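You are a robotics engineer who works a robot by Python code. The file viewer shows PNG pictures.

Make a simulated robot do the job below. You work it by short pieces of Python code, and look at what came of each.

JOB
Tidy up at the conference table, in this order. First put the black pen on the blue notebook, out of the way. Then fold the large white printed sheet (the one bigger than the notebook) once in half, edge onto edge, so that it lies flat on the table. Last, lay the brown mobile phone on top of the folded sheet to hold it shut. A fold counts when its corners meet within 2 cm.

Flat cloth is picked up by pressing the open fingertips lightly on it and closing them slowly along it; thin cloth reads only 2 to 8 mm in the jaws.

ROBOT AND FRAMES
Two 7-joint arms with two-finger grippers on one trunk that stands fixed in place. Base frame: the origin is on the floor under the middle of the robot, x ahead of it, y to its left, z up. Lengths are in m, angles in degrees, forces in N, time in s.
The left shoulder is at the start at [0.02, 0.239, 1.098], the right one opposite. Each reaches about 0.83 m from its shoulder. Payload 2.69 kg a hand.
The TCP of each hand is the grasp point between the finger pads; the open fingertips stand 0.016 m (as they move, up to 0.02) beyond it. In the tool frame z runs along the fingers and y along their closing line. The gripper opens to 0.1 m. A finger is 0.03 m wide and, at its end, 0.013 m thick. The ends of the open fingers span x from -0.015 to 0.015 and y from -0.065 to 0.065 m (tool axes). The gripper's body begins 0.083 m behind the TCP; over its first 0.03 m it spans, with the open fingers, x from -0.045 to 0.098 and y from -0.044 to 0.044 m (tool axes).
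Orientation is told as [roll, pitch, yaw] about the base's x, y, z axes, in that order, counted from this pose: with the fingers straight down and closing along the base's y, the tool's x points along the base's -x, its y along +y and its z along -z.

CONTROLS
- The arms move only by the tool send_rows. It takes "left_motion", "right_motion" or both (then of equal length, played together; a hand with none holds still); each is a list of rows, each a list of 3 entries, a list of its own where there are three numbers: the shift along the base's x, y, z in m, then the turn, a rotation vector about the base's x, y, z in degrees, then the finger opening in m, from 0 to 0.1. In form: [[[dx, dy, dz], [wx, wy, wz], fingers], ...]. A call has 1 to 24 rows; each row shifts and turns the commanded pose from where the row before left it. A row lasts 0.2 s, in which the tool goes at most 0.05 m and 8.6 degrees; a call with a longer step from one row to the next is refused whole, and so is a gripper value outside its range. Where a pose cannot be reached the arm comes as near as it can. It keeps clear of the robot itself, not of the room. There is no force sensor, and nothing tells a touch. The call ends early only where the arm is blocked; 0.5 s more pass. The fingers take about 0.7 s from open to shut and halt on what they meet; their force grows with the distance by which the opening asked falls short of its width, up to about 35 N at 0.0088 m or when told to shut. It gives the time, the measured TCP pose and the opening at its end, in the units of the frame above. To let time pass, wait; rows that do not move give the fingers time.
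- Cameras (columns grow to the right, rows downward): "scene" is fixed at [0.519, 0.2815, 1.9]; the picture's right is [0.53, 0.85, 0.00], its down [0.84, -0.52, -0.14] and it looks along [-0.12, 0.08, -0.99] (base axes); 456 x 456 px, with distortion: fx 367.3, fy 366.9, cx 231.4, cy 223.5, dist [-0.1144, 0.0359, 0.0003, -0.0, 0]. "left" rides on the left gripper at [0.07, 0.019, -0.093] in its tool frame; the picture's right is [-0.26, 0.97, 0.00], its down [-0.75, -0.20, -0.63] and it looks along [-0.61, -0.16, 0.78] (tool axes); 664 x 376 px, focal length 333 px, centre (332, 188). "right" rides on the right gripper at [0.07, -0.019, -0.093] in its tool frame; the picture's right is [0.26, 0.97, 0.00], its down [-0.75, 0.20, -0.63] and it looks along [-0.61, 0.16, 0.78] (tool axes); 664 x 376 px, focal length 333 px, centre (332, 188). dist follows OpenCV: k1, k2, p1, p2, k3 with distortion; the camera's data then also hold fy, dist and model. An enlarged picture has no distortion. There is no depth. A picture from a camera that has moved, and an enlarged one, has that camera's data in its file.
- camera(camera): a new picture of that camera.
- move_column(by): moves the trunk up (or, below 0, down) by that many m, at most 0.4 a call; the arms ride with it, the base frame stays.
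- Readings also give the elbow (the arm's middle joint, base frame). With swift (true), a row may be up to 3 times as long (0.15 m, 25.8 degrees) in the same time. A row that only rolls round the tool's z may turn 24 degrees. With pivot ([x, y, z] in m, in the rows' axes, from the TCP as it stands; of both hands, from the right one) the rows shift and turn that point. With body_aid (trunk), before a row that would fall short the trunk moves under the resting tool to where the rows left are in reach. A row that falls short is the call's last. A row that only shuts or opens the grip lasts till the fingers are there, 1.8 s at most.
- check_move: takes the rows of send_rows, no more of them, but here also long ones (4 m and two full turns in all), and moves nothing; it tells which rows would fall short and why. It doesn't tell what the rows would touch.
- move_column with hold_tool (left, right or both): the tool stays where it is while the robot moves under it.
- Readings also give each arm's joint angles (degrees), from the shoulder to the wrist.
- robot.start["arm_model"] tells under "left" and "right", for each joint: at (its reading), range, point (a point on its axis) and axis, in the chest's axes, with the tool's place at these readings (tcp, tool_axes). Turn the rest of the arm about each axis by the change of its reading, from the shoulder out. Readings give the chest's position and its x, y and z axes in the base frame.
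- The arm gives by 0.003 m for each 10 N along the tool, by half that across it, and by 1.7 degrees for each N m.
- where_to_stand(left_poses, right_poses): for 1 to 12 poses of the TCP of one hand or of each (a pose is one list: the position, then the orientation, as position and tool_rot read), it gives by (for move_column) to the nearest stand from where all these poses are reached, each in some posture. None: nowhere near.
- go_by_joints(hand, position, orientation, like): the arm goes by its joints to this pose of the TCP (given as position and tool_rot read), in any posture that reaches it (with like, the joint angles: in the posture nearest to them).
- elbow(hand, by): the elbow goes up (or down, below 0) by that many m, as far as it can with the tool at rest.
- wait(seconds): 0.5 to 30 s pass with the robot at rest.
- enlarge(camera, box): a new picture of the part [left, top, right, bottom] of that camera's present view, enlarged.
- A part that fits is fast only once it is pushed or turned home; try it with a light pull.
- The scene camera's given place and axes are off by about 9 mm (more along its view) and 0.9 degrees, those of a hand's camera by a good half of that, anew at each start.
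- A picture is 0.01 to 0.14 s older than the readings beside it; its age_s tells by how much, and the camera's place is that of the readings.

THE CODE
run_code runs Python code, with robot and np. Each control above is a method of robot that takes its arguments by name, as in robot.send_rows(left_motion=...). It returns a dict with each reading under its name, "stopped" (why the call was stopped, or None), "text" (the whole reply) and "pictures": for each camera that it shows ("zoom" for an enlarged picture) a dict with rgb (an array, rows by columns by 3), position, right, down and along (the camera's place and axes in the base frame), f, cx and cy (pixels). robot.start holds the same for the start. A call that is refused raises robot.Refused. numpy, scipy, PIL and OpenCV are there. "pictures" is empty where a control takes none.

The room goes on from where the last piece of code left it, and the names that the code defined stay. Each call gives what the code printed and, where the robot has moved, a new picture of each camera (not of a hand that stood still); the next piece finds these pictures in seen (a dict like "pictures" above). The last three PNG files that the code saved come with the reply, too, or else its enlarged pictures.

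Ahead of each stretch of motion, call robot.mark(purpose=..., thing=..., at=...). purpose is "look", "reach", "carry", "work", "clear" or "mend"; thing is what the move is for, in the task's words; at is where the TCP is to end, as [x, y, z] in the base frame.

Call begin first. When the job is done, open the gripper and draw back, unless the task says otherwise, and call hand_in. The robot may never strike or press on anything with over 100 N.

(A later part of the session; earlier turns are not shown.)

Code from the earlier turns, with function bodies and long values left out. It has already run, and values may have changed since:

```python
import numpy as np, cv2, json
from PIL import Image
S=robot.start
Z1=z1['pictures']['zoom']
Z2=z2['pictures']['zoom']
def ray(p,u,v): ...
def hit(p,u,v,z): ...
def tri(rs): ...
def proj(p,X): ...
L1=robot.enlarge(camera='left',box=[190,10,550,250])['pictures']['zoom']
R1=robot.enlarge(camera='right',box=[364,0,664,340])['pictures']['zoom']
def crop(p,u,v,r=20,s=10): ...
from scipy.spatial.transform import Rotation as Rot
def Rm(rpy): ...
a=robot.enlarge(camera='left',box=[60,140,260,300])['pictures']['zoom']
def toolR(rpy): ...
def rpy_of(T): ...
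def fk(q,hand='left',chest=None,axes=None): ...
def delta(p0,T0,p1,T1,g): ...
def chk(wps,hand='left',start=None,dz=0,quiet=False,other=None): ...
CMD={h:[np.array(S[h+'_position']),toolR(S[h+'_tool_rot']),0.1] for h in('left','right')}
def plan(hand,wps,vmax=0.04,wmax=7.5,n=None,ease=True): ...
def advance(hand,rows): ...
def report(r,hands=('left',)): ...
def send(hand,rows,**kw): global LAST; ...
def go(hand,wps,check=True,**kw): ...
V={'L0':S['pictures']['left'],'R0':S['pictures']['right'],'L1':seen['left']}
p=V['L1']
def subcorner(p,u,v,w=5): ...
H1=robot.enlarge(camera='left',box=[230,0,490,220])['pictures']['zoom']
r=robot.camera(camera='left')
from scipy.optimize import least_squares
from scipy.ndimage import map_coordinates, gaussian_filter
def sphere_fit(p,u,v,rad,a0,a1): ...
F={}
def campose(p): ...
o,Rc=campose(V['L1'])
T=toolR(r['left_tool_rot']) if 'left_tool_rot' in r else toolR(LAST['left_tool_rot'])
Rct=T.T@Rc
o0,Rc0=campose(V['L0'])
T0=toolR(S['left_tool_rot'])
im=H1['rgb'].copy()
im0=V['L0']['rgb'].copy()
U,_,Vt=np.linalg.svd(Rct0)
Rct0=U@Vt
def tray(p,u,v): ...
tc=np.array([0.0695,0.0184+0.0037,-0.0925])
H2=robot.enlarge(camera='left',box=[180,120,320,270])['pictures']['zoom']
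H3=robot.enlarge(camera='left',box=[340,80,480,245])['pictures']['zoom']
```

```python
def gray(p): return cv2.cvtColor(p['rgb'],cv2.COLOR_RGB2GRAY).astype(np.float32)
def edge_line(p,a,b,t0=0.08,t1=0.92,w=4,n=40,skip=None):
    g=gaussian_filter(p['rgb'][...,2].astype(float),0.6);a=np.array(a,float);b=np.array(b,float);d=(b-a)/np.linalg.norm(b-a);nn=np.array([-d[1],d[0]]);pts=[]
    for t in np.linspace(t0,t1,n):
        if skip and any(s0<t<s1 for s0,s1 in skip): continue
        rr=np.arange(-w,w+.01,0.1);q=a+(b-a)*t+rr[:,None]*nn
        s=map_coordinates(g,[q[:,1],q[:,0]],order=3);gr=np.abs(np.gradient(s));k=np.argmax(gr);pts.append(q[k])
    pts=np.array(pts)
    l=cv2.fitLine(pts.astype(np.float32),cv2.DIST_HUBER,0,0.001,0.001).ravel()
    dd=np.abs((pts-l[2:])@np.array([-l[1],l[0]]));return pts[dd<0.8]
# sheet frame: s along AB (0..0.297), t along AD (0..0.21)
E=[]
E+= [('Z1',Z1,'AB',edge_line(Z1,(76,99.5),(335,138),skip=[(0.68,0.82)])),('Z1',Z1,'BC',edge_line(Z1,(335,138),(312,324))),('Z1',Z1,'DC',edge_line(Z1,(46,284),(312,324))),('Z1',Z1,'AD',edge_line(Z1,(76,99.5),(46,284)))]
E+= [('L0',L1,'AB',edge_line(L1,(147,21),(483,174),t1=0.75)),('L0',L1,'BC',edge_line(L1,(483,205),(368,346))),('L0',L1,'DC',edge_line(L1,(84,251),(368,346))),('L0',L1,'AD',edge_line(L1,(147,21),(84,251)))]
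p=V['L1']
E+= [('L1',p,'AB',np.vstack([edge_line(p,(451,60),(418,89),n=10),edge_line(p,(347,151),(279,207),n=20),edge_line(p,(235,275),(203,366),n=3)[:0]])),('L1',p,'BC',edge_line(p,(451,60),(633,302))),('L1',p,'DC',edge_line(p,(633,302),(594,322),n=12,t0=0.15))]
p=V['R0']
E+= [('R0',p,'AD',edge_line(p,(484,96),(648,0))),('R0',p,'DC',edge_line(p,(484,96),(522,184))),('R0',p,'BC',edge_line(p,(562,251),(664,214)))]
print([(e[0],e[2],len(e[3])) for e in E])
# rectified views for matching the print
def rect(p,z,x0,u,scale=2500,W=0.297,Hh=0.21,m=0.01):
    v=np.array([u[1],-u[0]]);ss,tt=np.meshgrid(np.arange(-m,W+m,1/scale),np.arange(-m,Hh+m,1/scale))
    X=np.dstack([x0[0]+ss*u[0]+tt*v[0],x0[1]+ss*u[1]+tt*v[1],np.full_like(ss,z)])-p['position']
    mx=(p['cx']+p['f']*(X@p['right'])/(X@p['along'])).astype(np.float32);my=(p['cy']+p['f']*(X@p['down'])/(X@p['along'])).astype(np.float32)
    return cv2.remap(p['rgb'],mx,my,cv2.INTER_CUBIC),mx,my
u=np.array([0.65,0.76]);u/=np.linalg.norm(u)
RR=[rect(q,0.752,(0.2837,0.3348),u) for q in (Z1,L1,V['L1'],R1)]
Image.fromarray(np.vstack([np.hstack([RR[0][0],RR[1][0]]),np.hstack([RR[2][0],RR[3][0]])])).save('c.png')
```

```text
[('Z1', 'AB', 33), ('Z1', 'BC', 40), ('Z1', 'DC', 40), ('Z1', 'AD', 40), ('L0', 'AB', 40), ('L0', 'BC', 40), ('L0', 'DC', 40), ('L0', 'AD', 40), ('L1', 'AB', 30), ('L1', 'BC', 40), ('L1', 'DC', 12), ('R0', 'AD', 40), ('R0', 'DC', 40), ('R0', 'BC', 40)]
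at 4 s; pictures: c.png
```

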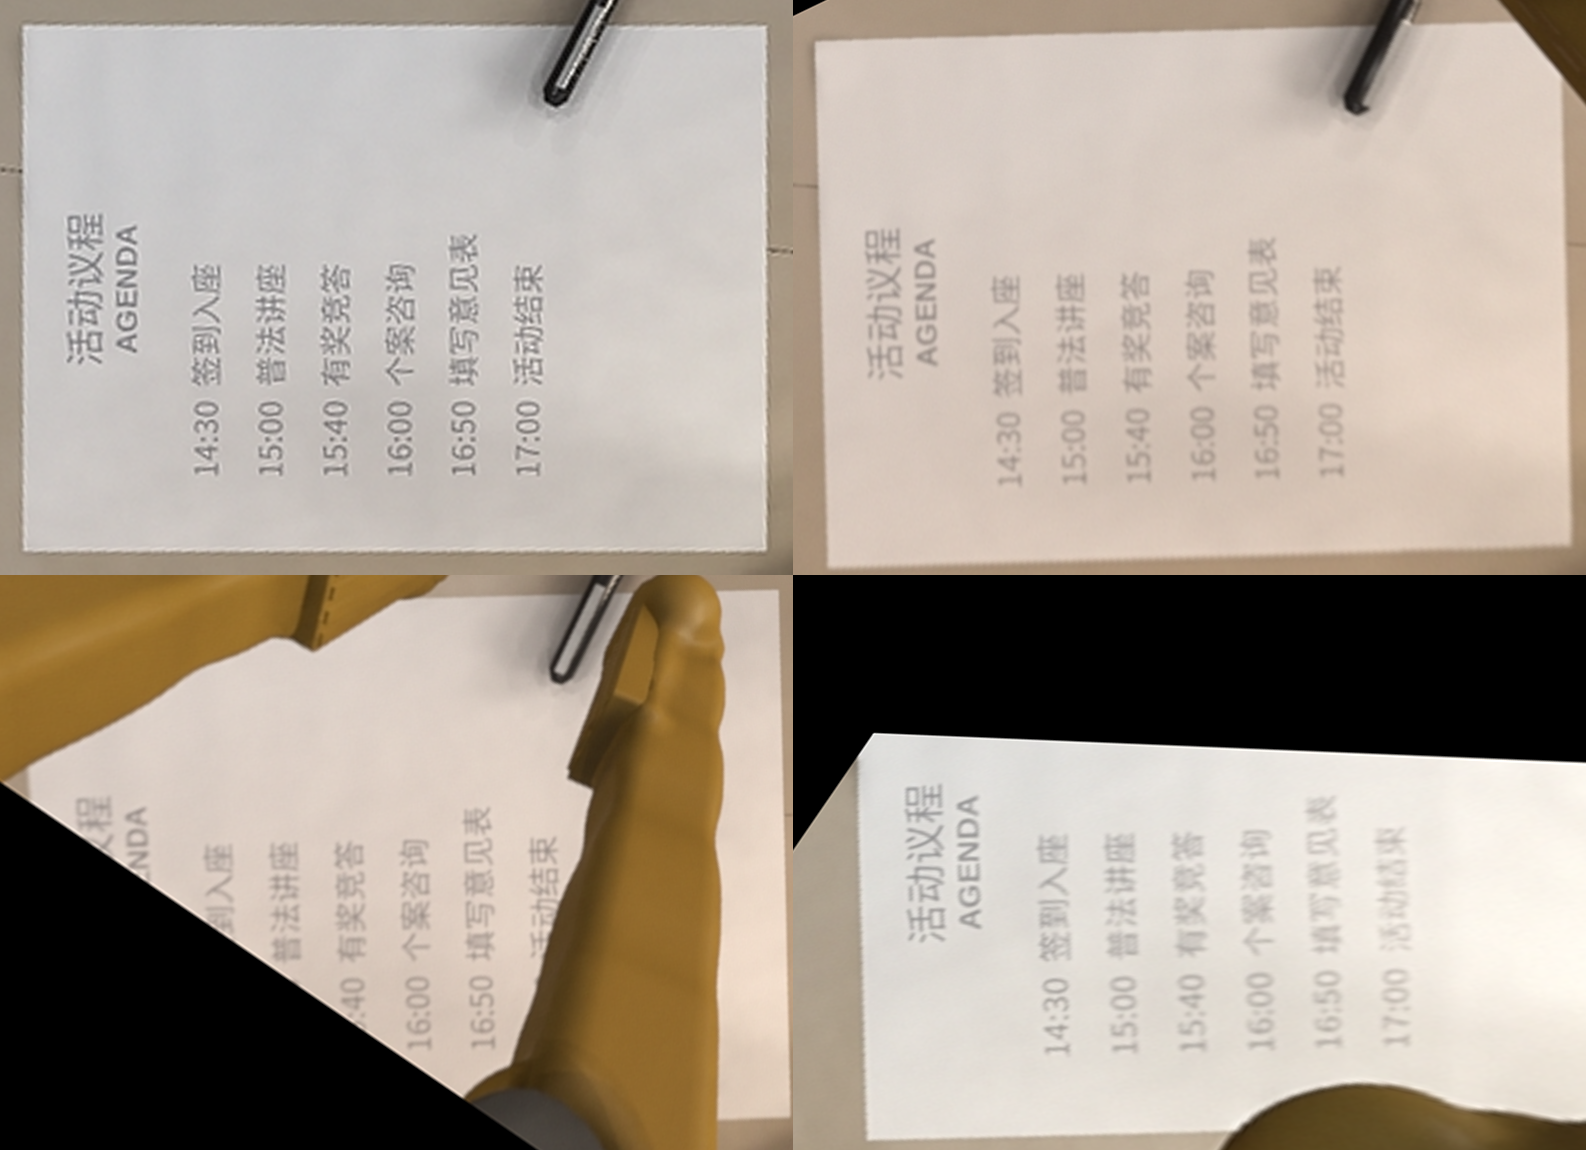

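```python
def bp(im):
    g=cv2.cvtColor(im,cv2.COLOR_RGB2GRAY).astype(np.float32);return (gaussian_filter(g,1.2)-gaussian_filter(g,5)).astype(np.float32)
TP=bp(RR[0][0]);cent=[(x,y) for x in (100,207,271,335,399,463,528) for y in (250,290,330,370,410,450) if not(x==100 and y>350) and not (x not in(100,463) and y==250)]
def matches(rr,sr=24,h=22,thr=0.75):
    I=bp(rr[0]);out=[]
    for k,(x,y) in enumerate(cent):
        t=TP[y-h:y+h+1,x-h:x+h+1];w=I[y-h-sr:y+h+sr+1,x-h-sr:x+h+sr+1]
        c=cv2.matchTemplate(w,t,cv2.TM_CCOEFF_NORMED);j,i=np.unravel_index(np.argmax(c),c.shape)
        if c[j,i]<thr or min(i,j)==0 or max(i,j)==2*sr: continue
        di=(c[j,i-1]-c[j,i+1])/(2*(c[j,i-1]-2*c[j,i]+c[j,i+1]));dj=(c[j-1,i]-c[j+1,i])/(2*(c[j-1,i]-2*c[j,i]+c[j+1,i]))
        xx,yy=x+i+di-sr,y+j+dj-sr
        out.append((k,map_coordinates(rr[1],[[yy],[xx]],order=1)[0],map_coordinates(rr[2],[[yy],[xx]],order=1)[0]))
    return out
M=[('Z1',Z1,matches(RR[0])),('L0',L1,matches(RR[1])),('L1',V['L1'],matches(RR[2])),('R0',R1,matches(RR[3],sr=50,thr=0.7) if False else matches(rect(R1,0.752,(0.2837+0.014,0.3348+0.014),u),thr=0.7))]
print([(m[0],len(m[2])) for m in M])
def corr(p,e):   # mount error e: 3 shift (camera axes), 3 turn (camera axes, rad)
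    o,Rc=campose(p);U,_,Vt=np.linalg.svd(Rc);Rc=U@Vt
    q=dict(p);q['position']=o+Rc@e[:3];R2=Rc@Rot.from_rotvec(e[3:]).as_matrix();q['right'],q['down'],q['along']=R2.T;return q
def hits(p,uv,z):
    uv=np.array(uv,float).reshape(-1,2);d=((uv[:,:1]-p['cx'])/p['f'])*p['right']+((uv[:,1:]-p['cy'])/p['f'])*p['down']+p['along']
    return p['position']+d*((z-p['position'][2])/d[:,2:])
def bundle(useA4=True):
    views=sorted({e[0] for e in E}|{m[0] for m in M});hv=[v for v in views if v!='Z1']
    def unpack(x):
        d=dict(z=x[0],x0=x[1:3],th=x[3],sc=x[4],Z=x[5:11],L=x[11:17],R=x[17:23]);d['v']={v:x[23+6*i:29+6*i] for i,v in enumerate(hv)};d['v']['Z1']=np.zeros(6);return d
    def res(x):
        d=unpack(x);uu=np.array([np.cos(d['th']),np.sin(d['th'])]);vv=np.array([uu[1],-uu[0]]);out=[]
        def st(v,p,uv):
            X=hits(corr(p,d[v[0]]+d['v'][v]),uv,d['z'])[:,:2]-d['x0'];return np.c_[X@uu,X@vv]
        for v,p,e,pts in E:
            q=st(v,p,pts);r_={'AB':q[:,1],'DC':q[:,1]-0.21*d['sc'],'AD':q[:,0],'BC':q[:,0]-0.297*d['sc']}[e];out.append(r_/0.001)
        ref={k:st('Z1',Z1,[(a_,b_)])[0] for k,a_,b_ in M[0][2]}
        for v,p,mm in M[1:]:
            if len(mm): out.append(((st(v,p,[m[1:] for m in mm])-np.array([ref[m[0]] for m in mm]))/0.0006).ravel())
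        out.append(d['Z']/np.r_[[0.006,0.006,0.01],[np.radians(0.6)]*3])
        for k in 'LR': out.append(d[k]/np.r_[[0.0035]*3,[np.radians(0.35)]*3])
        for v in hv: out.append(d['v'][v]/np.r_[[0.0007]*3,[np.radians(0.12)]*3])
        out.append([(d['sc']-1)/(0.001 if useA4 else 0.05)])
        # finger symmetry for the left camera
        Rk=Rct0@Rot.from_rotvec(d['L'][3:]).as_matrix();tk=np.array([0.07,0.019,-0.093])+Rct0@d['L'][:3];cs={}
        for k,f in F.items():
            cs[k]=tk+Rk@f[0]*0.0094/np.sin(f[1])
        dd={k:Rk@f[0] for k,f in F.items()};xs=x[-1]
        cs={k:tk+dd[k]*(xs-tk[0])/dd[k][0] for k in dd}
        out.append([(cs['0a'][1]+cs['0b'][1])/0.001,(cs['1a'][1]+cs['1b'][1])/0.001,((cs['0b'][1]-cs['0a'][1])-(cs['1b'][1]-cs['1a'][1])-0.0604)/0.0008,(cs['0a'][2]-cs['0b'][2])/0.0015,(cs['1a'][2]-cs['1b'][2])/0.0015])
        res.cs=cs
        return np.concatenate(out)
    x=np.zeros(23+6*len(hv)+1);x[:5]=[0.752,0.2837,0.3348,np.radians(49.5),1];x[-1]=0.012
    o=least_squares(res,x,loss='soft_l1',x_scale=0.001);d=unpack(o.x);sd=np.sqrt(np.diag(np.linalg.inv(o.jac.T@o.jac)));res(o.x)
    print('z',d['z'].round(4),'+-',sd[0].round(4),'A',d['x0'],'th',np.degrees(d['th']).round(2),'scale',d['sc'].round(4),'cost',o.cost.round(1))
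    print('left mount (tool axes) mm',(Rct0@d['L'][:3]*1000).round(1),'deg',np.degrees(d['L'][3:]).round(2),'sd',sd[11:14]*1000);print('scene',d['Z'][:3]*1000,np.degrees(d['Z'][3:]),'right',d['R'][:3]*1000,np.degrees(d['R'][3:]));print(res.cs)
    return d
d0=bundle(False);CAL=bundle(True)
pc=corr(V['L1'],CAL['L']+CAL['v']['L1'])
print('pen',hits(pc,[(369,196),(321,0)],CAL['z']+0.005),hits(corr(Z2,CAL['Z']),[(126,171),(48,281)],CAL['z']+0.005))
```

```text
[('Z1', 34), ('L0', 34), ('L1', 21), ('R0', 31)]
z 0.7565 +- 0.0031 A [0.2919 0.3338] th 50.92 scale 1.0032 cost 83.7
left mount (tool axes) mm [-1.3  2.3 -2.1] deg [-0.33  0.33  0.03] sd [0.7271 1.8402 2.7059]
scene [ 2.7991  0.398  -6.2442] [-0.2246  0.1579 -1.4609] right [ 0.6196 -5.5579  8.4714] [ 0.2109  0.0156 -0.0065]
{'1a': array([ 0.0107, -0.0318,  0.0087]), '1b': array([0.0107, 0.0318, 0.0077]), '0a': array([ 0.0107, -0.0621,  0.0029]), '0b': array([0.0107, 0.0616, 0.0019])}
z 0.7572 +- 0.003 A [0.2922 0.334 ] th 50.91 scale 1.0002 cost 84.0
left mount (tool axes) mm [-1.7  2.3 -2. ] deg [-0.34  0.33  0.04] sd [0.7275 1.8534 2.6   ]
scene [ 2.9927  0.3627 -3.4653] [-0.2217  0.1548 -1.4575] right [ 1.6407 -5.3764  8.9646] [ 0.2159  0.0194 -0.0033]
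{'1a': array([ 0.0103, -0.0318,  0.0087]), '1b': array([0.0103, 0.0317, 0.0078]), '0a': array([ 0.0103, -0.0621,  0.003 ]), '0b': array([0.0103, 0.0616, 0.0019])}
pen [[0.4498 0.4767 0.7622]
 [0.4031 0.5827 0.7622]] [[0.3927 0.6088 0.7622]
 [0.4506 0.4775 0.7622]]
at 4 s; pictures: none, as the robot has not moved
```

```python
def tcp_from_cam(p,hand='left'):
    o,Rc=campose(p);T=Rc@Rct0.T;return o-T@np.array([0.07,0.019,-0.093]),rpy_of(Rot.from_matrix(T).as_matrix())
print(tcp_from_cam(V['L0']),tcp_from_cam(V['L1']))
CMD['left'][0]=np.array([0.425,0.5153,0.851])
r=go('left',[[[0.4222,0.538,0.80],[0,20,-66.5],0.036],[[0.4219,0.540,0.7795],[0,20,-66.5],0.034]],vmax=0.022)
```

```text
(array([0.2997, 0.4166, 1.0444]), array([-0.0971,  0.7511, -0.0346])) (array([0.4243, 0.5155, 0.8503]), array([ -0.425 ,  19.9522, -67.3676]))
left t 5.4 stop None pos [0.421, 0.5417, 0.7794] rot [-0.3, 19.9, -66.6] gap 0.0341 | cmd [0.4219 0.54   0.7795] [ -0.   20.  -66.5] err mm [-0.9  1.7 -0.1]
   q [118.3, 19.4, -22.4, 86.7, -17.3, -29.7, -78.4] elbow [0.2983, 0.3554, 1.2177] chest [0.0195, -0.0005, 1.0988]
at 5 s; pictures: scene, left
```

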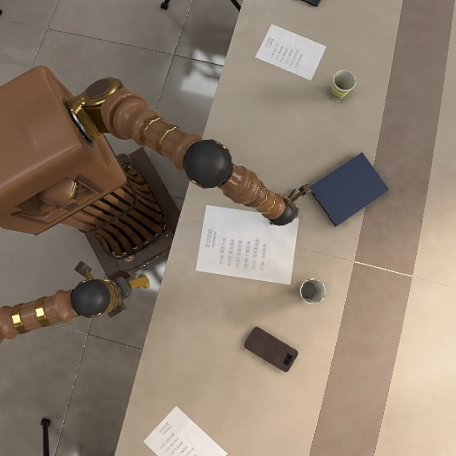

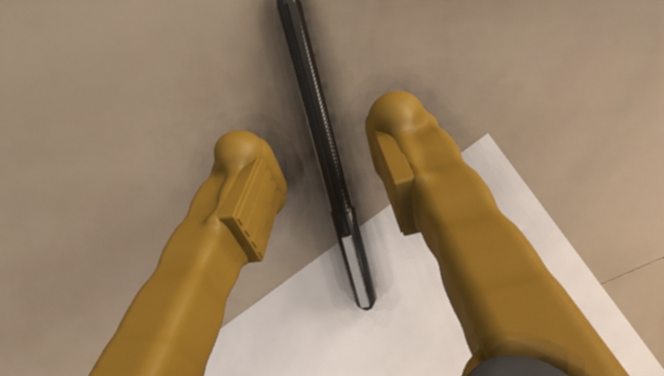

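```python
V['L2']=seen['left'];p=V['L2'];print(tcp_from_cam(p))
cB2=subcorner(p,487,133);cB1=subcorner(V['L1'],451,60);print(cB2)
q1=corr(V['L1'],CAL['L']);q2=corr(p,CAL['L'])
print('B',tri([ray(q1,*cB1),ray(q2,*cB2)]))
print('butt',tri([ray(q1,369,196),ray(q2,366.5,308)]))
E+=[('L2',p,'AB',np.vstack([edge_line(p,(487,133),(463,150),n=8,t0=0.15),edge_line(p,(335,243),(224,325),n=25),edge_line(p,(388,205),(362,224),n=6)])),('L2',p,'BC',edge_line(p,(487,133),(662,372),t1=0.85))]
CAL=bundle(True)
H4=robot.enlarge(camera='left',box=[190,70,460,250])['pictures']['zoom']
```

```text
(array([0.4203, 0.542 , 0.7793]), array([ -0.2359,  19.9175, -66.537 ]))
[487.4101 132.6261]
B (array([0.4794, 0.5641, 0.7589]), [np.float64(0.0001279232597090971), np.float64(0.00012792325970916314)])
butt (array([0.4496, 0.4786, 0.7672]), [np.float64(1.8115557947609784e-05), np.float64(1.8115557947574798e-05)])
z 0.7569 +- 0.0029 A [0.2924 0.3339] th 50.89 scale 1.0001 cost 84.3
left mount (tool axes) mm [-1.8  2.3 -1.5] deg [-0.35  0.31  0.06] sd [0.7182 1.7483 2.4758]
scene [ 3.0217  0.4256 -3.1744] [-0.2322  0.1537 -1.4361] right [ 1.5209 -5.5015  9.2179] [0.2174 0.0081 0.0097]
{'1a': array([ 0.0103, -0.0318,  0.0091]), '1b': array([0.0103, 0.0317, 0.0081]), '0a': array([ 0.0103, -0.0621,  0.0034]), '0b': array([0.0103, 0.0615, 0.0022])}
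at 5 s; pictures: 069_zoom.png
```

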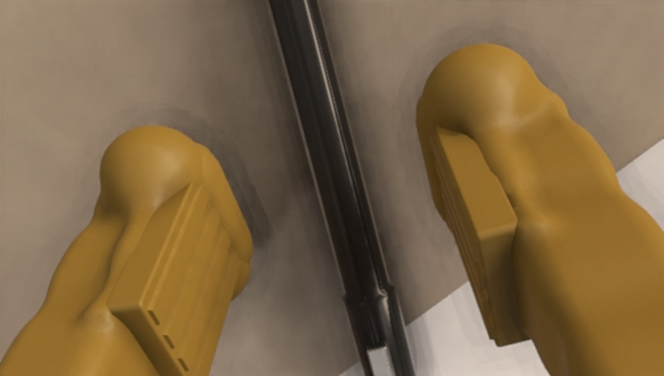

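```python
z3=[0,0,0]
rows=[[[0.0005,0,-0.0015],z3,0.028],[[0,0,-0.001],z3,0.02],[z3,z3,0.012],[z3,z3,0.003],[z3,z3,0.003]]
r=send('left',rows)
```

```text
left t 7.2 stop None pos [0.4217, 0.5406, 0.776] rot [-0.1, 20.1, -66.4] gap 0.0023 | cmd [0.4224 0.54   0.777 ] [ -0.   20.  -66.5] err mm [-0.7  0.6 -1. ]
   q [117.9, 19.2, -22.4, 86.5, -17.2, -29.5, -78.1] elbow [0.2995, 0.3566, 1.2156] chest [0.0196, -0.0006, 1.0988]
at 7 s; pictures: scene, left
```

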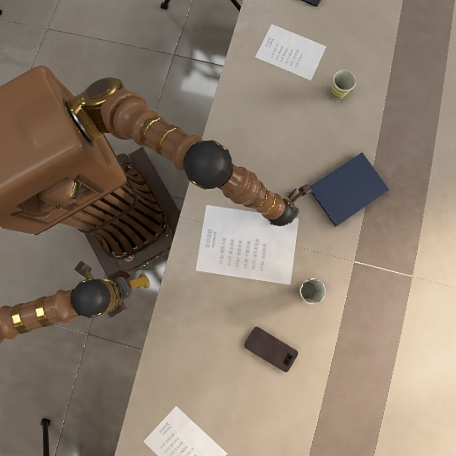

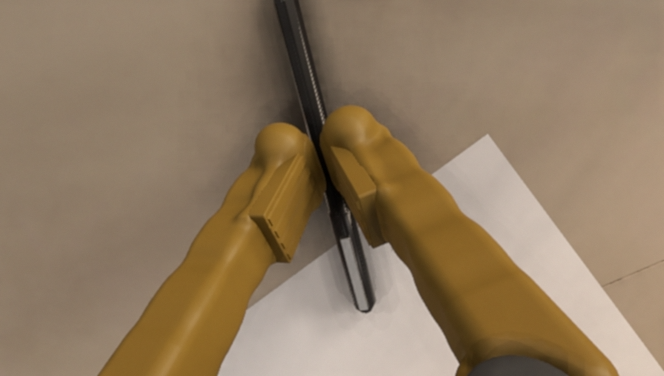

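```python
V['L3']=seen['left'];print(tcp_from_cam(V['L3']))
H5=robot.enlarge(camera='left',box=[230,90,430,270])['pictures']['zoom']
Image.fromarray(np.hstack([cv2.resize(V[k]['rgb'][0:330,240:420],None,fx=2.5,fy=2.5,interpolation=cv2.INTER_CUBIC) for k in('L2','L3')])).save('c.png')
```

```text
(array([0.4212, 0.5421, 0.7766]), array([ -0.135 ,  20.0728, -66.3662]))
at 7 s; pictures: c.png
```

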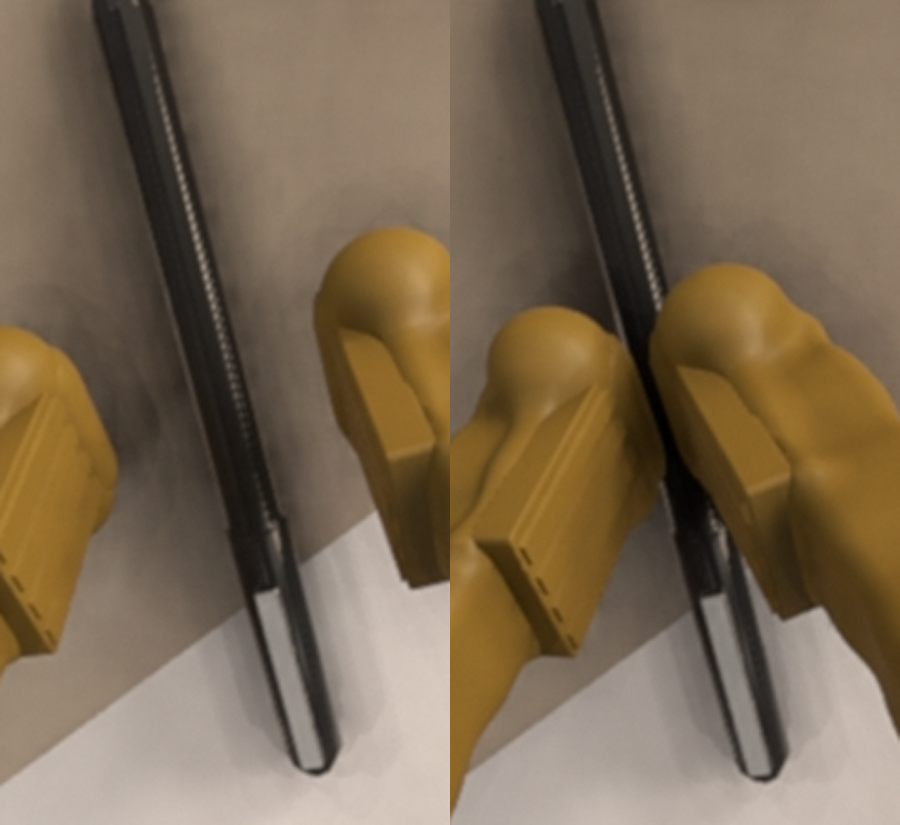

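```python
Image.fromarray(H5['rgb']).resize((1328,752),Image.BICUBIC).save('d.png')
print(subcorner(V['L3'],488,134))
```

```text
[487.3065 133.3496]
at 7 s; pictures: d.png
```

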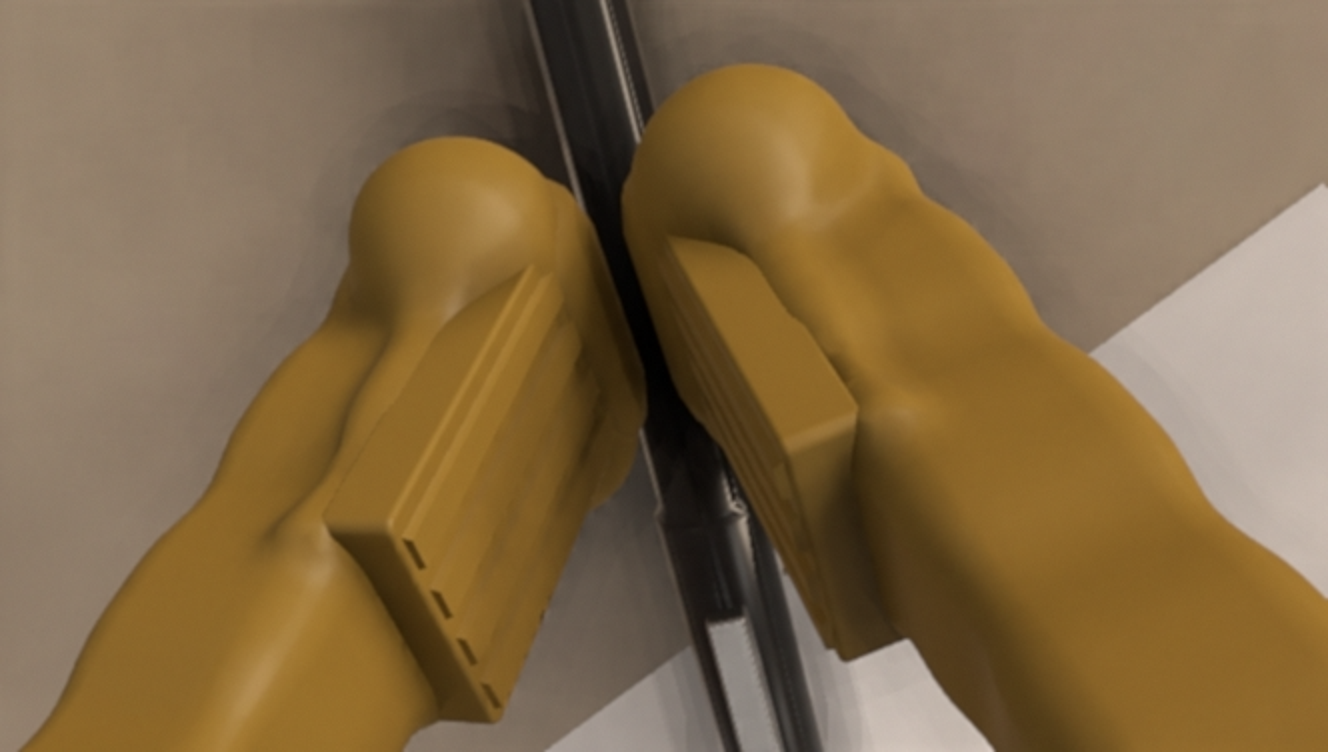

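```python
F['2a']=sphere_fit(H4,149,170,45,70,190);F['2b']=sphere_fit(H4,481,100,56,30,150)
F['3a']=sphere_fit(H5,226,117,50,60,200);F['3b']=sphere_fit(H5,374,90,58,35,150)
F['1a']=sphere_fit(H2,283,85,56,70,190);F['1b']=sphere_fit(H3,322,88,68,30,150)
F['0a']=sphere_fit(a,320,104,65,75,190)
for k in sorted(F):
    f=F[k];d=Rct0@f[0];print(k,d,round(f[1],4),round(f[2],2),'r=9mm:',np.array([0.07,0.019,-0.093])+d*0.009/np.sin(f[1]),' x=.012:',np.array([0.07,0.019,-0.093])+d*(-0.058/d[0]))
# pad base corners, near and far, of both fingers
pads={'0':[(a,353,212),(a,435,310)],'1':[(H2,276,243),(H2,352,355),(H3,315,234),(H3,330,349)],'3':[(H5,195,264),(H5,250,360),(H5,394,227),(H5,422,329)]}
for k,v in pads.items():
    for q in v:
        d=tray(*q);print(k,np.array([0.07,0.019,-0.093])+d*(-0.058/d[0]), 'dz/dx',(d[2]/d[0]).round(3),'dy/dx',(d[1]/d[0]).round(3))
```

```text
0a [-0.4035 -0.5937  0.6962] 0.0653 0.23 r=9mm: [ 0.0143 -0.0629  0.003 ]  x=.012: [ 0.012  -0.0663  0.0071]
0b [-0.4789  0.3319  0.8127] 0.0818 0.12 r=9mm: [ 0.0172  0.0556 -0.0035]  x=.012: [0.012  0.0592 0.0054]
1a [-0.438  -0.4124  0.7988] 0.069 0.16 r=9mm: [ 0.0128 -0.0349  0.0113]  x=.012: [ 0.012  -0.0356  0.0128]
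1b [-0.4458  0.0952  0.89  ] 0.0605 4.1 r=9mm: [0.0036 0.0332 0.0396]  x=.012: [0.012  0.0314 0.0228]
2a [-0.4424 -0.395   0.8052] 0.0701 0.19 r=9mm: [ 0.0131 -0.0318  0.0105]  x=.012: [ 0.012  -0.0328  0.0126]
2b [-0.4853  0.0617  0.8721] 0.0812 0.23 r=9mm: [0.0161 0.0258 0.0038]  x=.012: [0.012  0.0264 0.0112]
3a [-0.4716 -0.2817  0.8356] 0.0774 0.31 r=9mm: [ 0.0151 -0.0138  0.0043]  x=.012: [ 0.012  -0.0157  0.0098]
3b [-0.4937 -0.0763  0.8663] 0.0834 0.2 r=9mm: [0.0166 0.0107 0.0006]  x=.012: [0.012  0.01   0.0088]
0 [ 0.012  -0.0475 -0.0231] dz/dx -1.206 dy/dx 1.146
0 [ 0.012  -0.0296 -0.0417] dz/dx -0.884 dy/dx 0.838
1 [ 0.012  -0.0283 -0.0224] dz/dx -1.217 dy/dx 0.815
1 [ 0.012  -0.0151 -0.0415] dz/dx -0.888 dy/dx 0.588
1 [ 0.012   0.023  -0.0229] dz/dx -1.209 dy/dx -0.069
1 [ 0.012   0.0216 -0.0409] dz/dx -0.898 dy/dx -0.044
3 [ 0.012  -0.0162 -0.0254] dz/dx -1.166 dy/dx 0.607
3 [ 0.012  -0.0065 -0.0434] dz/dx -0.855 dy/dx 0.44
3 [ 0.012   0.0111 -0.0259] dz/dx -1.157 dy/dx 0.136
3 [ 0.012   0.0131 -0.0432] dz/dx -0.858 dy/dx 0.102
at 7 s; pictures: none, as the robot has not moved
```

```python
robot.mark(purpose='mend',thing='black pen',at=[0.422,0.540,0.770])
rows=[[z3,z3,0.022],[[0,0,-0.001],z3,0.026],[[0,0,-0.004],z3,0.026],[[0,0,-0.002],z3,0.026]]
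r=send('left',rows)
def look(cam='left'):
    return robot.camera(camera=cam)['pictures'][cam]
V['L4']=look();print(tcp_from_cam(V['L4']))
```

```text
left t 8.5 stop None pos [0.4217, 0.5407, 0.7713] rot [-0.4, 20.0, -66.3] gap 0.025 | cmd [0.4224 0.54   0.77  ] [ -0.   20.  -66.5] err mm [-0.7  0.7  1.3]
   q [116.8, 19.3, -22.0, 85.9, -17.2, -29.3, -77.9] elbow [0.3002, 0.3574, 1.2102] chest [0.0191, -0.001, 1.0989]
(array([0.4213, 0.5401, 0.771 ]), array([ -0.1682,  19.8924, -66.3639]))
at 9 s; pictures: scene, left
```

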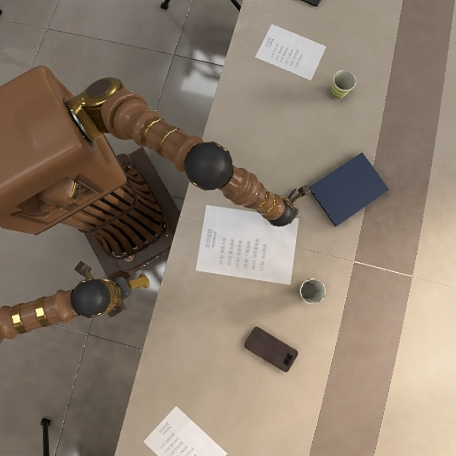

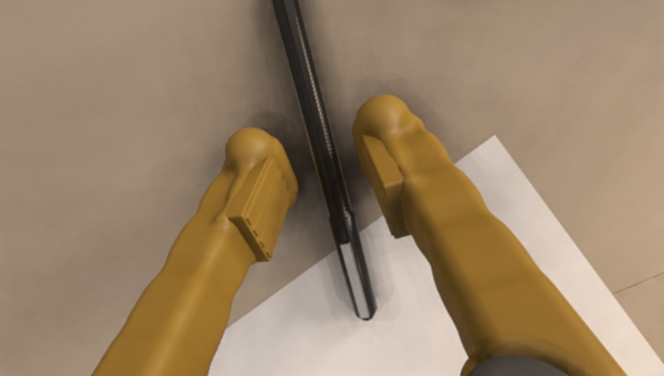

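```python
def edges_view(p,guessB):
    B=subcorner(p,*guessB);return B
for k,g in (('L2',(487,133)),('L3',(488,134)),('L4',(495,135))):
    p=V[k];B=subcorner(p,*g)
    gq=gray(p)
    q=corr(p,CAL['L']);print(k,B,hits(q,[B],0.757))
def rel(pa,pb,pts,z=0.757,h=12):
    qa=corr(pa,CAL['L']);qb=corr(pb,CAL['L']);X=hits(qa,pts,z)
    a_=cv2.cvtColor(pa['rgb'],cv2.COLOR_RGB2GRAY);b_=cv2.cvtColor(pb['rgb'],cv2.COLOR_RGB2GRAY)
    g=np.array([proj(qb,x) for x in X],np.float32)
    n,st,_=cv2.calcOpticalFlowPyrLK(a_,b_,np.array(pts,np.float32),g.copy(),winSize=(2*h+1,2*h+1),maxLevel=0,flags=cv2.OPTFLOW_USE_INITIAL_FLOW)
    def res(x):
        q=dict(qb);q['position']=qb['position']+x;return np.concatenate([proj(q,Xi)-ni for Xi,ni in zip(X,n)])
    o=least_squares(res,np.zeros(3),x_scale=0.001);return qb['position']+o.x-qa['position'],o.fun.round(2)
print(rel(V['L2'],V['L3'],[(487.4,132.6),(366.5,306),(600,284)]))
print(rel(V['L2'],V['L4'],[(487.4,132.6),(366.5,306),(600,284)]))
H6=robot.enlarge(camera='left',box=[210,80,440,250])['pictures']['zoom']
```

```text
L2 [487.4101 132.6261] [[0.4801 0.5641 0.757 ]]
L3 [487.3065 133.3496] [[0.4799 0.5643 0.757 ]]
L4 [494.3591 134.3519] [[0.4803 0.5631 0.757 ]]
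(array([ 0.0003, -0.0002, -0.0013]), array([ 0.27,  0.3 , -0.43, -0.31,  0.09, -0.06]))
(array([ 0.0003, -0.001 , -0.0082]), array([ 0.6 ,  0.44, -0.78, -0.56,  0.01,  0.  ]))
at 9 s; pictures: 076_zoom.png
```

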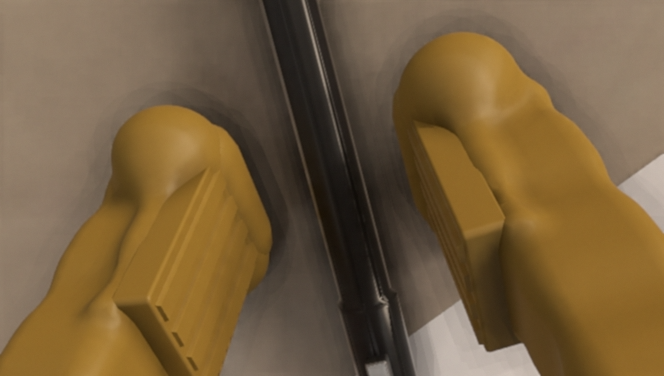

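```python
robot.mark(purpose='reach',thing='black pen',at=[0.422,0.540,0.768])
rows=[[[0,0,-0.0012],z3,0.018],[[0,0,-0.0012],z3,0.011],[z3,z3,0.002],[z3,z3,0.002]]
r=send('left',rows)
V['L5']=look();print(tcp_from_cam(V['L5']))
print(rel(V['L2'],V['L5'],[(487.4,132.6),(366.5,306),(600,284)]))
```

```text
left t 9.7 stop None pos [0.4228, 0.5407, 0.7701] rot [0.0, 20.1, -66.1] gap 0.0107 | cmd [0.4224 0.54   0.7676] [ -0.   20.  -66.5] err mm [0.4 0.7 2.5]
   q [116.6, 19.4, -21.9, 85.7, -17.1, -29.0, -77.7] elbow [0.3026, 0.3567, 1.209] chest [0.0191, -0.0011, 1.0988]
(array([0.4238, 0.5422, 0.7691]), array([  0.1049,  19.9595, -66.2487]))
(array([ 0.0002, -0.001 , -0.0085]), array([ 0.96,  0.81, -1.29, -0.45,  0.07, -0.53]))
at 10 s; pictures: scene, left
```

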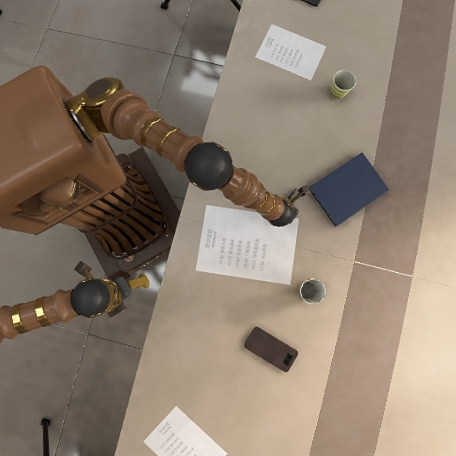

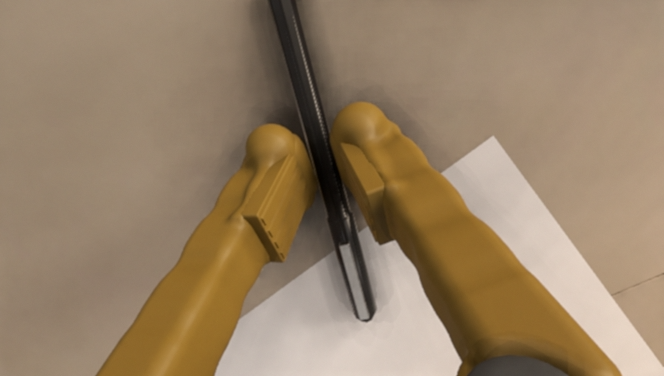

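```python
Zc=corr(Z2,CAL['Z'])
nb=hits(Zc,[(166,169),(332,58),(417,173),(249,287)],0.775);print(nb,nb.mean(0))
robot.mark(purpose='carry',thing='black pen',at=[0.473,0.736,0.79])
r=go('left',[[[0.4235,0.544,0.805],[0,20,-67],0.002],[[0.44,0.61,0.845],[0,20,-86],0.002],[[0.473,0.734,0.826],[0,20,-114],0.002]],vmax=0.035)
V['L6']=look();print(tcp_from_cam(V['L6']))
```

```text
[[0.4138 0.6419 0.775 ]
 [0.4013 0.8568 0.775 ]
 [0.5498 0.8645 0.775 ]
 [0.5614 0.6491 0.775 ]] [0.4816 0.7531 0.775 ]
left t 12.7 stop None pos [0.4737, 0.7345, 0.8249] rot [-0.4, 19.6, -113.8] gap 0.0107 | cmd [0.473 0.734 0.826] [   0.   20. -114.] err mm [ 0.7  0.5 -1.1]
   q [109.9, 50.1, -0.1, 42.2, -29.0, -44.2, -146.5] elbow [0.2247, 0.4862, 1.1408] chest [0.0196, -0.0007, 1.0987]
(array([0.4747, 0.7352, 0.8262]), array([  -0.3234,   19.6707, -113.867 ]))
at 13 s; pictures: scene, left
```

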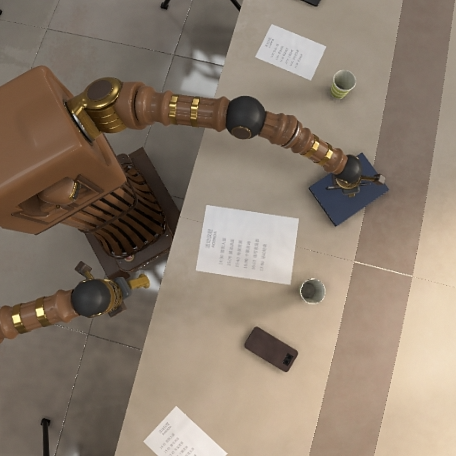

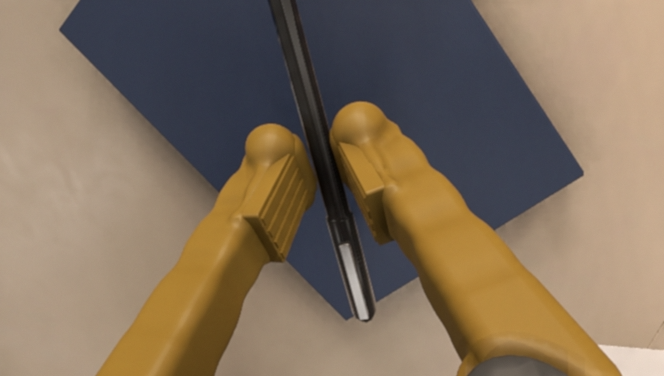

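```python
q=corr(V['L6'],CAL['L']);uv=[subcorner(V['L6'],*g,w=4) for g in [(60,30),(347,319),(583,174)]];print(uv)
for z in (0.765,0.77,0.775,0.78,0.785):
    X=hits(q,uv,z);N=hits(Zc,[(332,58),(166,169),(249,287)],z)
    print(z,np.linalg.norm(X[0]-X[1]).round(4),np.linalg.norm(X[1]-X[2]).round(4),np.linalg.norm(X[0]-X[2]).round(4),'scene',np.linalg.norm(N[0]-N[1]).round(4),np.linalg.norm(N[1]-N[2]).round(4),np.linalg.norm(N[0]-N[2]).round(4),X[:,:2].ravel())
Image.fromarray(cv2.resize(V['L0']['rgb'][30:190,520:664],None,fx=5,fy=5,interpolation=cv2.INTER_CUBIC)).save('c.png')
```

```text
[array([58.3634, 29.4641]), array([345.9404, 320.2152]), array([583.3387, 174.6575])]
0.765 0.2273 0.1583 0.2772 scene 0.2172 0.1491 0.2646 [0.396  0.8635 0.4075 0.6365 0.5656 0.6442]
0.77 0.2208 0.1537 0.2692 scene 0.2163 0.1485 0.2635 [0.3993 0.8604 0.4104 0.6399 0.5639 0.6474]
0.775 0.2142 0.1491 0.2612 scene 0.2153 0.1478 0.2623 [0.4025 0.8573 0.4133 0.6434 0.5622 0.6506]
0.78 0.2076 0.1446 0.2532 scene 0.2144 0.1472 0.2611 [0.4057 0.8542 0.4162 0.6468 0.5606 0.6539]
0.785 0.2011 0.14 0.2452 scene 0.2134 0.1465 0.26 [0.4089 0.8511 0.4191 0.6503 0.5589 0.6571]
at 13 s; pictures: c.png
```

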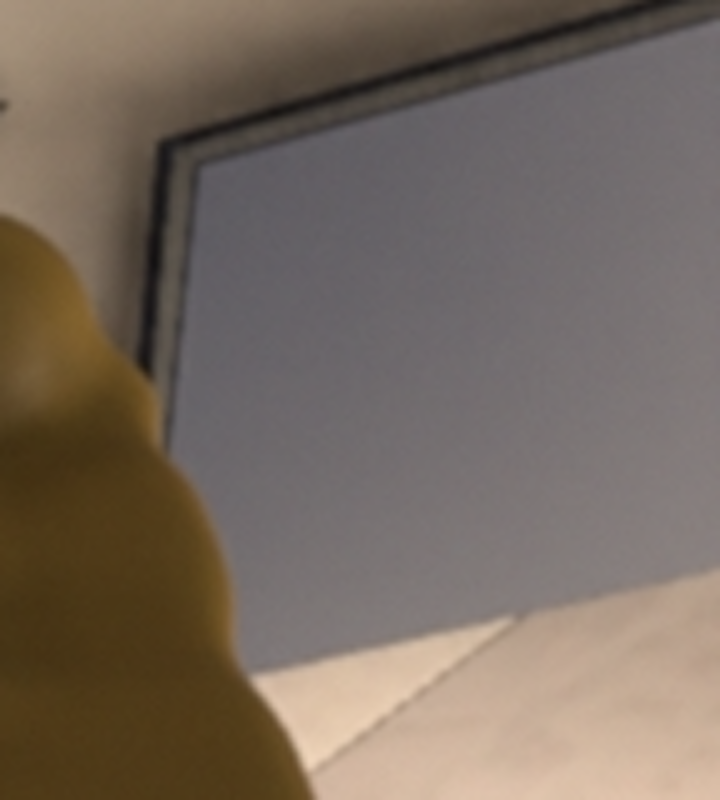

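```python
r=go('left',[[[0.4765,0.743,0.80],[0,20.2,-114],0.002],[[0.4765,0.7435,0.7885],[0,20.2,-114],0.002]],vmax=0.016)
V['L7']=look();print(tcp_from_cam(V['L7']))
```

```text
left t 14.1 stop None pos [0.4768, 0.7443, 0.7868] rot [-0.5, 19.2, -114.3] gap 0.0107 | cmd [0.4765 0.7435 0.7885] [   0.    20.2 -114. ] err mm [ 0.3  0.8 -1.7]
   q [94.0, 49.6, 9.0, 27.3, -22.5, -47.9, -152.5] elbow [0.2339, 0.4807, 1.0841] chest [0.0193, -0.0009, 1.0988]
(array([0.4782, 0.7452, 0.7876]), array([  -0.2691,   19.2831, -114.2668]))
at 14 s; pictures: scene, left
```

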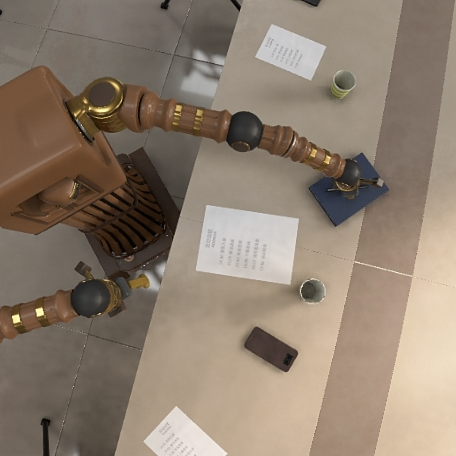

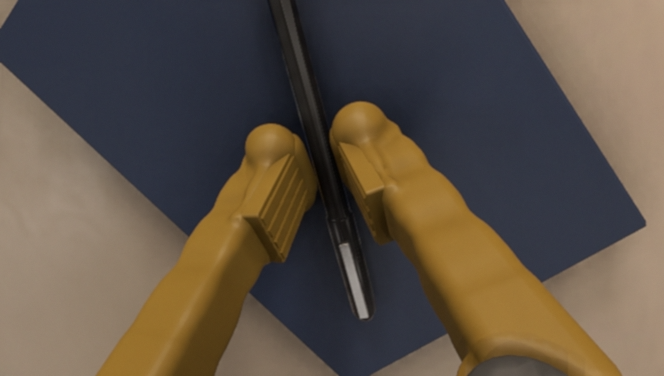

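```python
q=corr(V['L7'],CAL['L']);print(tri([ray(q,*subcorner(V['L7'],646,224,w=4)),ray(corr(V['L6'],CAL['L']),583.3,174.7)]))
A0=np.array(CAL['x0']);th=CAL['th'];uu=np.array([np.cos(th),np.sin(th)]);vv=np.array([uu[1],-uu[0]]);YAW=np.degrees(th)-90
def SP(s,t,z): return np.r_[A0+s*uu+t*vv,z]
def ST(X): X=np.array(X)[...,:2]-A0;return np.stack([X@uu,X@vv],-1)
print(SP(0.275,0.105,0.81),YAW)
robot.mark(purpose='clear',thing='black pen',at=[0.474,0.735,0.83])
rows=[[z3,z3,0.010],[[0,0,0.001],z3,0.016],[[0,0,0.002],z3,0.026],[[0,0,0.006],z3,0.032],[[-0.001,-0.003,0.018],z3,0.034]]
r=send('left',rows)
robot.mark(purpose='reach',thing='large white printed sheet',at=list(SP(0.275,0.105,0.77)))
r=go('left',[[[0.485,0.69,0.85],[0,16,-100],0.04],[[0.535,0.53,0.84],[0,4,-52],0.05],[SP(0.275,0.105,0.805),[0,0,YAW],0.058]])
V['L8']=look();print(tcp_from_cam(V['L8']))
```

```text
(array([0.5642, 0.647 , 0.7694]), [np.float64(7.643894611147272e-05), np.float64(7.643894611138119e-05)])
[0.5474 0.4811 0.81  ] -39.106274544573544
left t 16.0 stop None pos [0.4756, 0.7415, 0.814] rot [-0.5, 19.5, -114.1] gap 0.0342 | cmd [0.4755 0.7405 0.8155] [   0.    20.2 -114. ] err mm [ 0.1  1.  -1.5]
   q [104.0, 50.3, 3.7, 36.0, -26.8, -46.1, -149.3] elbow [0.2291, 0.4854, 1.1177] chest [0.0196, -0.0006, 1.0987]
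left t 19.2 stop None pos [0.5471, 0.4813, 0.8047] rot [-0.5, 0.2, -38.8] gap 0.0578 | cmd [0.5474 0.4811 0.805 ] [ -0.    0.  -39.1] err mm [-0.3  0.2 -0.3]
   q [111.8, 28.1, -1.2, 57.5, -10.9, -52.0, -58.9] elbow [0.2938, 0.3899, 1.1802] chest [0.0196, 0.0, 1.0985]
(array([0.548 , 0.483 , 0.8052]), array([ -0.4365,   0.1515, -38.806 ]))
at 19 s; pictures: scene, left
```

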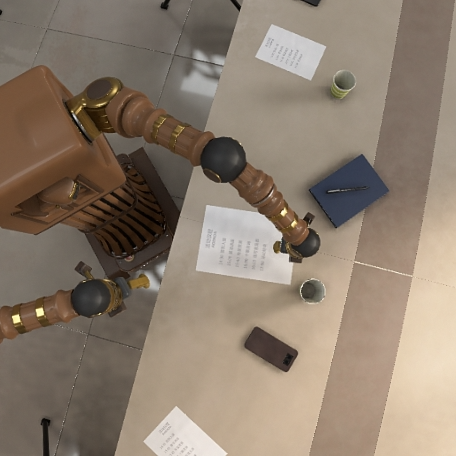

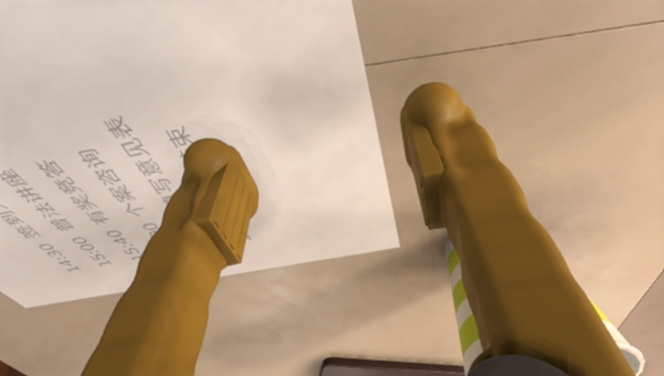

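```python
p=V['L8']
E+=[('L8',p,'BC',edge_line(p,(352,0),(399,246))),('L8',p,'DC',np.vstack([edge_line(p,(399,246),(228,274),n=25),edge_line(p,(118,293),(27,307),n=15)]))]
rr=rect(corr(p,CAL['L']),CAL['z'],A0,uu);M.append(('L8',p,matches(rr,sr=10,thr=0.75)));print(len(M[-1][2]))
p=V['L4']
E+=[('L4',p,'AB',np.vstack([edge_line(p,(494.4,134.4),(458,161),n=8,t0=0.15),edge_line(p,(333,251),(232,324),n=25)])),('L4',p,'BC',edge_line(p,(494.4,134.4),(660,350),t1=0.85))]
CAL=bundle(True)
A0=np.array(CAL['x0']);th=CAL['th'];uu=np.array([np.cos(th),np.sin(th)]);vv=np.array([uu[1],-uu[0]]);YAW=np.degrees(th)-90
print(CAL['v']['L8'],'tcp in sheet frame',ST(LAST['left_position']),ST(tcp_from_cam(V['L8'])[0]))
z=robot.enlarge(camera='scene',box=[180,140,400,320])
```

```text
17
z 0.754 +- 0.0026 A [0.2927 0.3342] th 51.06 scale 1.0001 cost 96.0
left mount (tool axes) mm [-1.9  2.   1.6] deg [-0.39  0.41 -0.04] sd [0.7365 1.496  2.2178]
scene [ 3.35    0.5498 -0.1994] [-0.2404  0.1678 -1.6025] right [ 1.7476 -6.3611 12.3029] [ 0.2149  0.0961 -0.1025]
{'1a': array([ 0.0078, -0.0341,  0.0164]), '1b': array([0.0078, 0.0344, 0.0269]), '0a': array([ 0.0078, -0.0654,  0.0105]), '0b': array([0.0078, 0.0631, 0.0095]), '2a': array([ 0.0078, -0.0313,  0.0162]), '2b': array([0.0078, 0.0292, 0.0152]), '3a': array([ 0.0078, -0.0138,  0.0135]), '3b': array([0.0078, 0.0124, 0.0126])}
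[-0.0007  0.0008  0.0002 -0.001  -0.0003  0.0004] tcp in sheet frame [0.2743 0.1054] [0.2762 0.105 ]
at 19 s; pictures: 093_zoom.png
```

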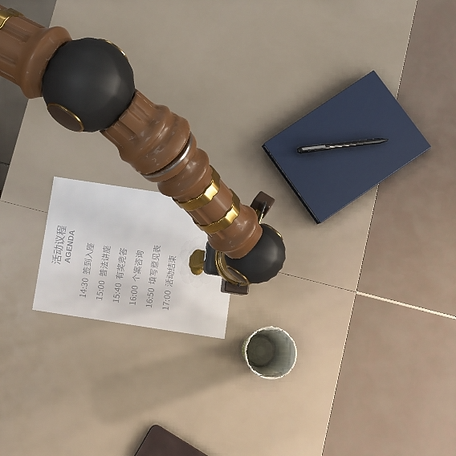

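```python
F['1b']=sphere_fit(H1,407,200,48,20,140)
r=go('left',[[SP(0.2745,0.105,0.7685),[-0.8,0,YAW],0.058]],vmax=0.012)
V['L9']=look();print(tcp_from_cam(V['L9']))
def sheet_pose(p,z=None,edges=None):
    # camera shift that best fits the print on the flat sheet
    z=z or CAL['z'];q=corr(p,CAL['L']);mm=matches(rect(q,z,A0,uu),sr=14,thr=0.7)
    ref={k:hits(corr(Z1,CAL['Z']),[(a_,b_)],z)[0] for k,a_,b_ in M[0][2]}
    def res(x):
        g=corr(q,np.r_[0,0,0,x[3:]]);g['position']=g['position']+x[:3]
        out=[proj(g,ref[k])-[a_,b_] for k,a_,b_ in mm]
        for e,pts in (edges or []):
            s=ST(hits(g,pts,z));out.append({'AB':s[:,1],'DC':s[:,1]-0.21,'AD':s[:,0],'BC':s[:,0]-0.297}[e]/0.001)
        out.append(x[3:]/np.radians(0.3));return np.concatenate(out)
    o=least_squares(res,np.zeros(6),x_scale=0.001,loss='soft_l1');return len(mm),tcp_from_cam(p)[0]+o.x[:3],np.degrees(o.x[3:])
print(sheet_pose(V['L8'],edges=[(e[2],e[3]) for e in E if e[0]=='L8']))
print(sheet_pose(V['L9']))
```

```text
left t 20.5 stop None pos [0.5449, 0.4832, 0.7702] rot [-0.9, 0.0, -38.8] gap 0.0578 | cmd [0.5469 0.4817 0.7685] [ -0.8   0.  -38.9] err mm [-2.   1.5  1.7]
   q [106.0, 28.5, 0.7, 53.8, -9.8, -50.8, -59.9] elbow [0.3013, 0.3899, 1.1511] chest [0.0178, -0.0002, 1.1001]
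(array([0.5468, 0.4826, 0.7713]), array([ -0.8662,   0.1143, -38.7979]))
(17, array([0.548 , 0.4819, 0.8055]), array([-0.0425, -0.019 ,  0.0297]))
(12, array([0.5464, 0.4828, 0.771 ]), array([-0.0008, -0.0317, -0.0091]))
at 20 s; pictures: scene, left
```

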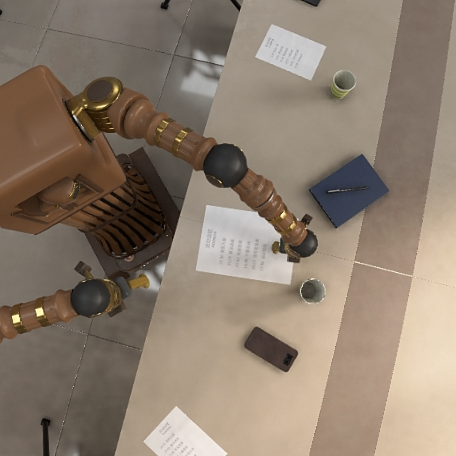

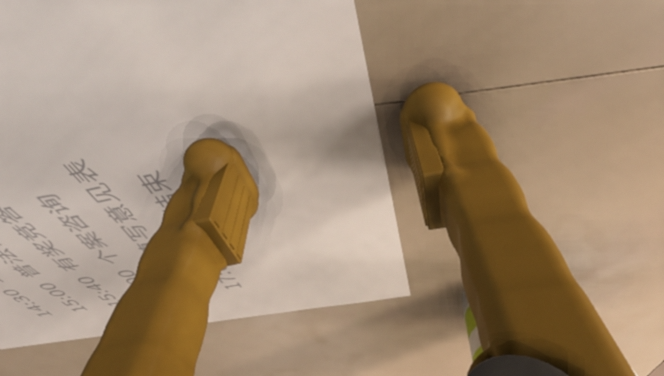

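```python
robot.mark(purpose='work',thing='large white printed sheet',at=list(SP(0.246,0.105,0.768)))
def closing(g0,g1,n,dz=0,k=0.5):
    gs=np.linspace(g0,g1,n+1)[1:];d=(g0-g1)/n
    return [[[float(-uu[0]*d*k),float(-uu[1]*d*k),dz/n],z3,float(g)] for g in gs]
r=send('left',closing(0.058,0.034,6,dz=0.0005))
V['L10']=look();print(tcp_from_cam(V['L10']))
```

```text
left t 21.9 stop None pos [0.5409, 0.4727, 0.771] rot [-1.0, -0.2, -38.6] gap 0.0336 | cmd [0.5394 0.4724 0.769 ] [ -0.8   0.  -38.9] err mm [1.5 0.3 2. ]
   q [108.1, 28.2, 0.1, 58.1, -10.1, -48.4, -58.8] elbow [0.3006, 0.3898, 1.1614] chest [0.0188, -0.0014, 1.1008]
(array([0.5417, 0.4731, 0.7696]), array([ -1.0537,  -0.2119, -38.6552]))
at 22 s; pictures: scene, left
```

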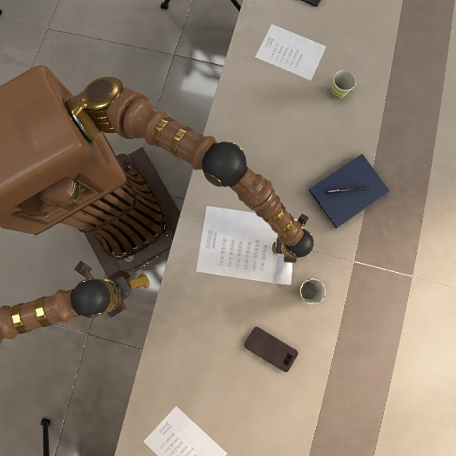

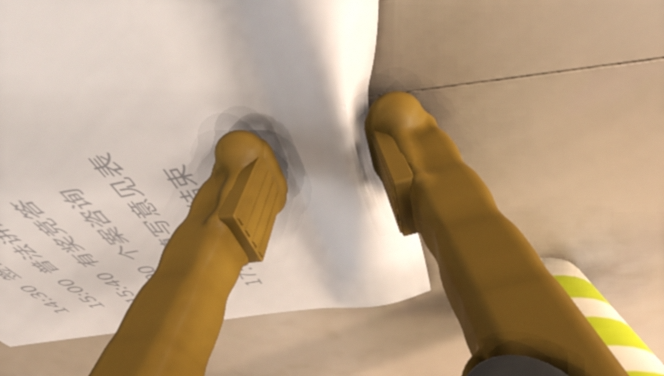

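```python
h=robot.enlarge(camera='left',box=[200,40,480,330])
z=robot.enlarge(camera='scene',box=[190,190,330,310])
```

```text
at 22 s; pictures: 101_zoom.png, 102_zoom.png
```

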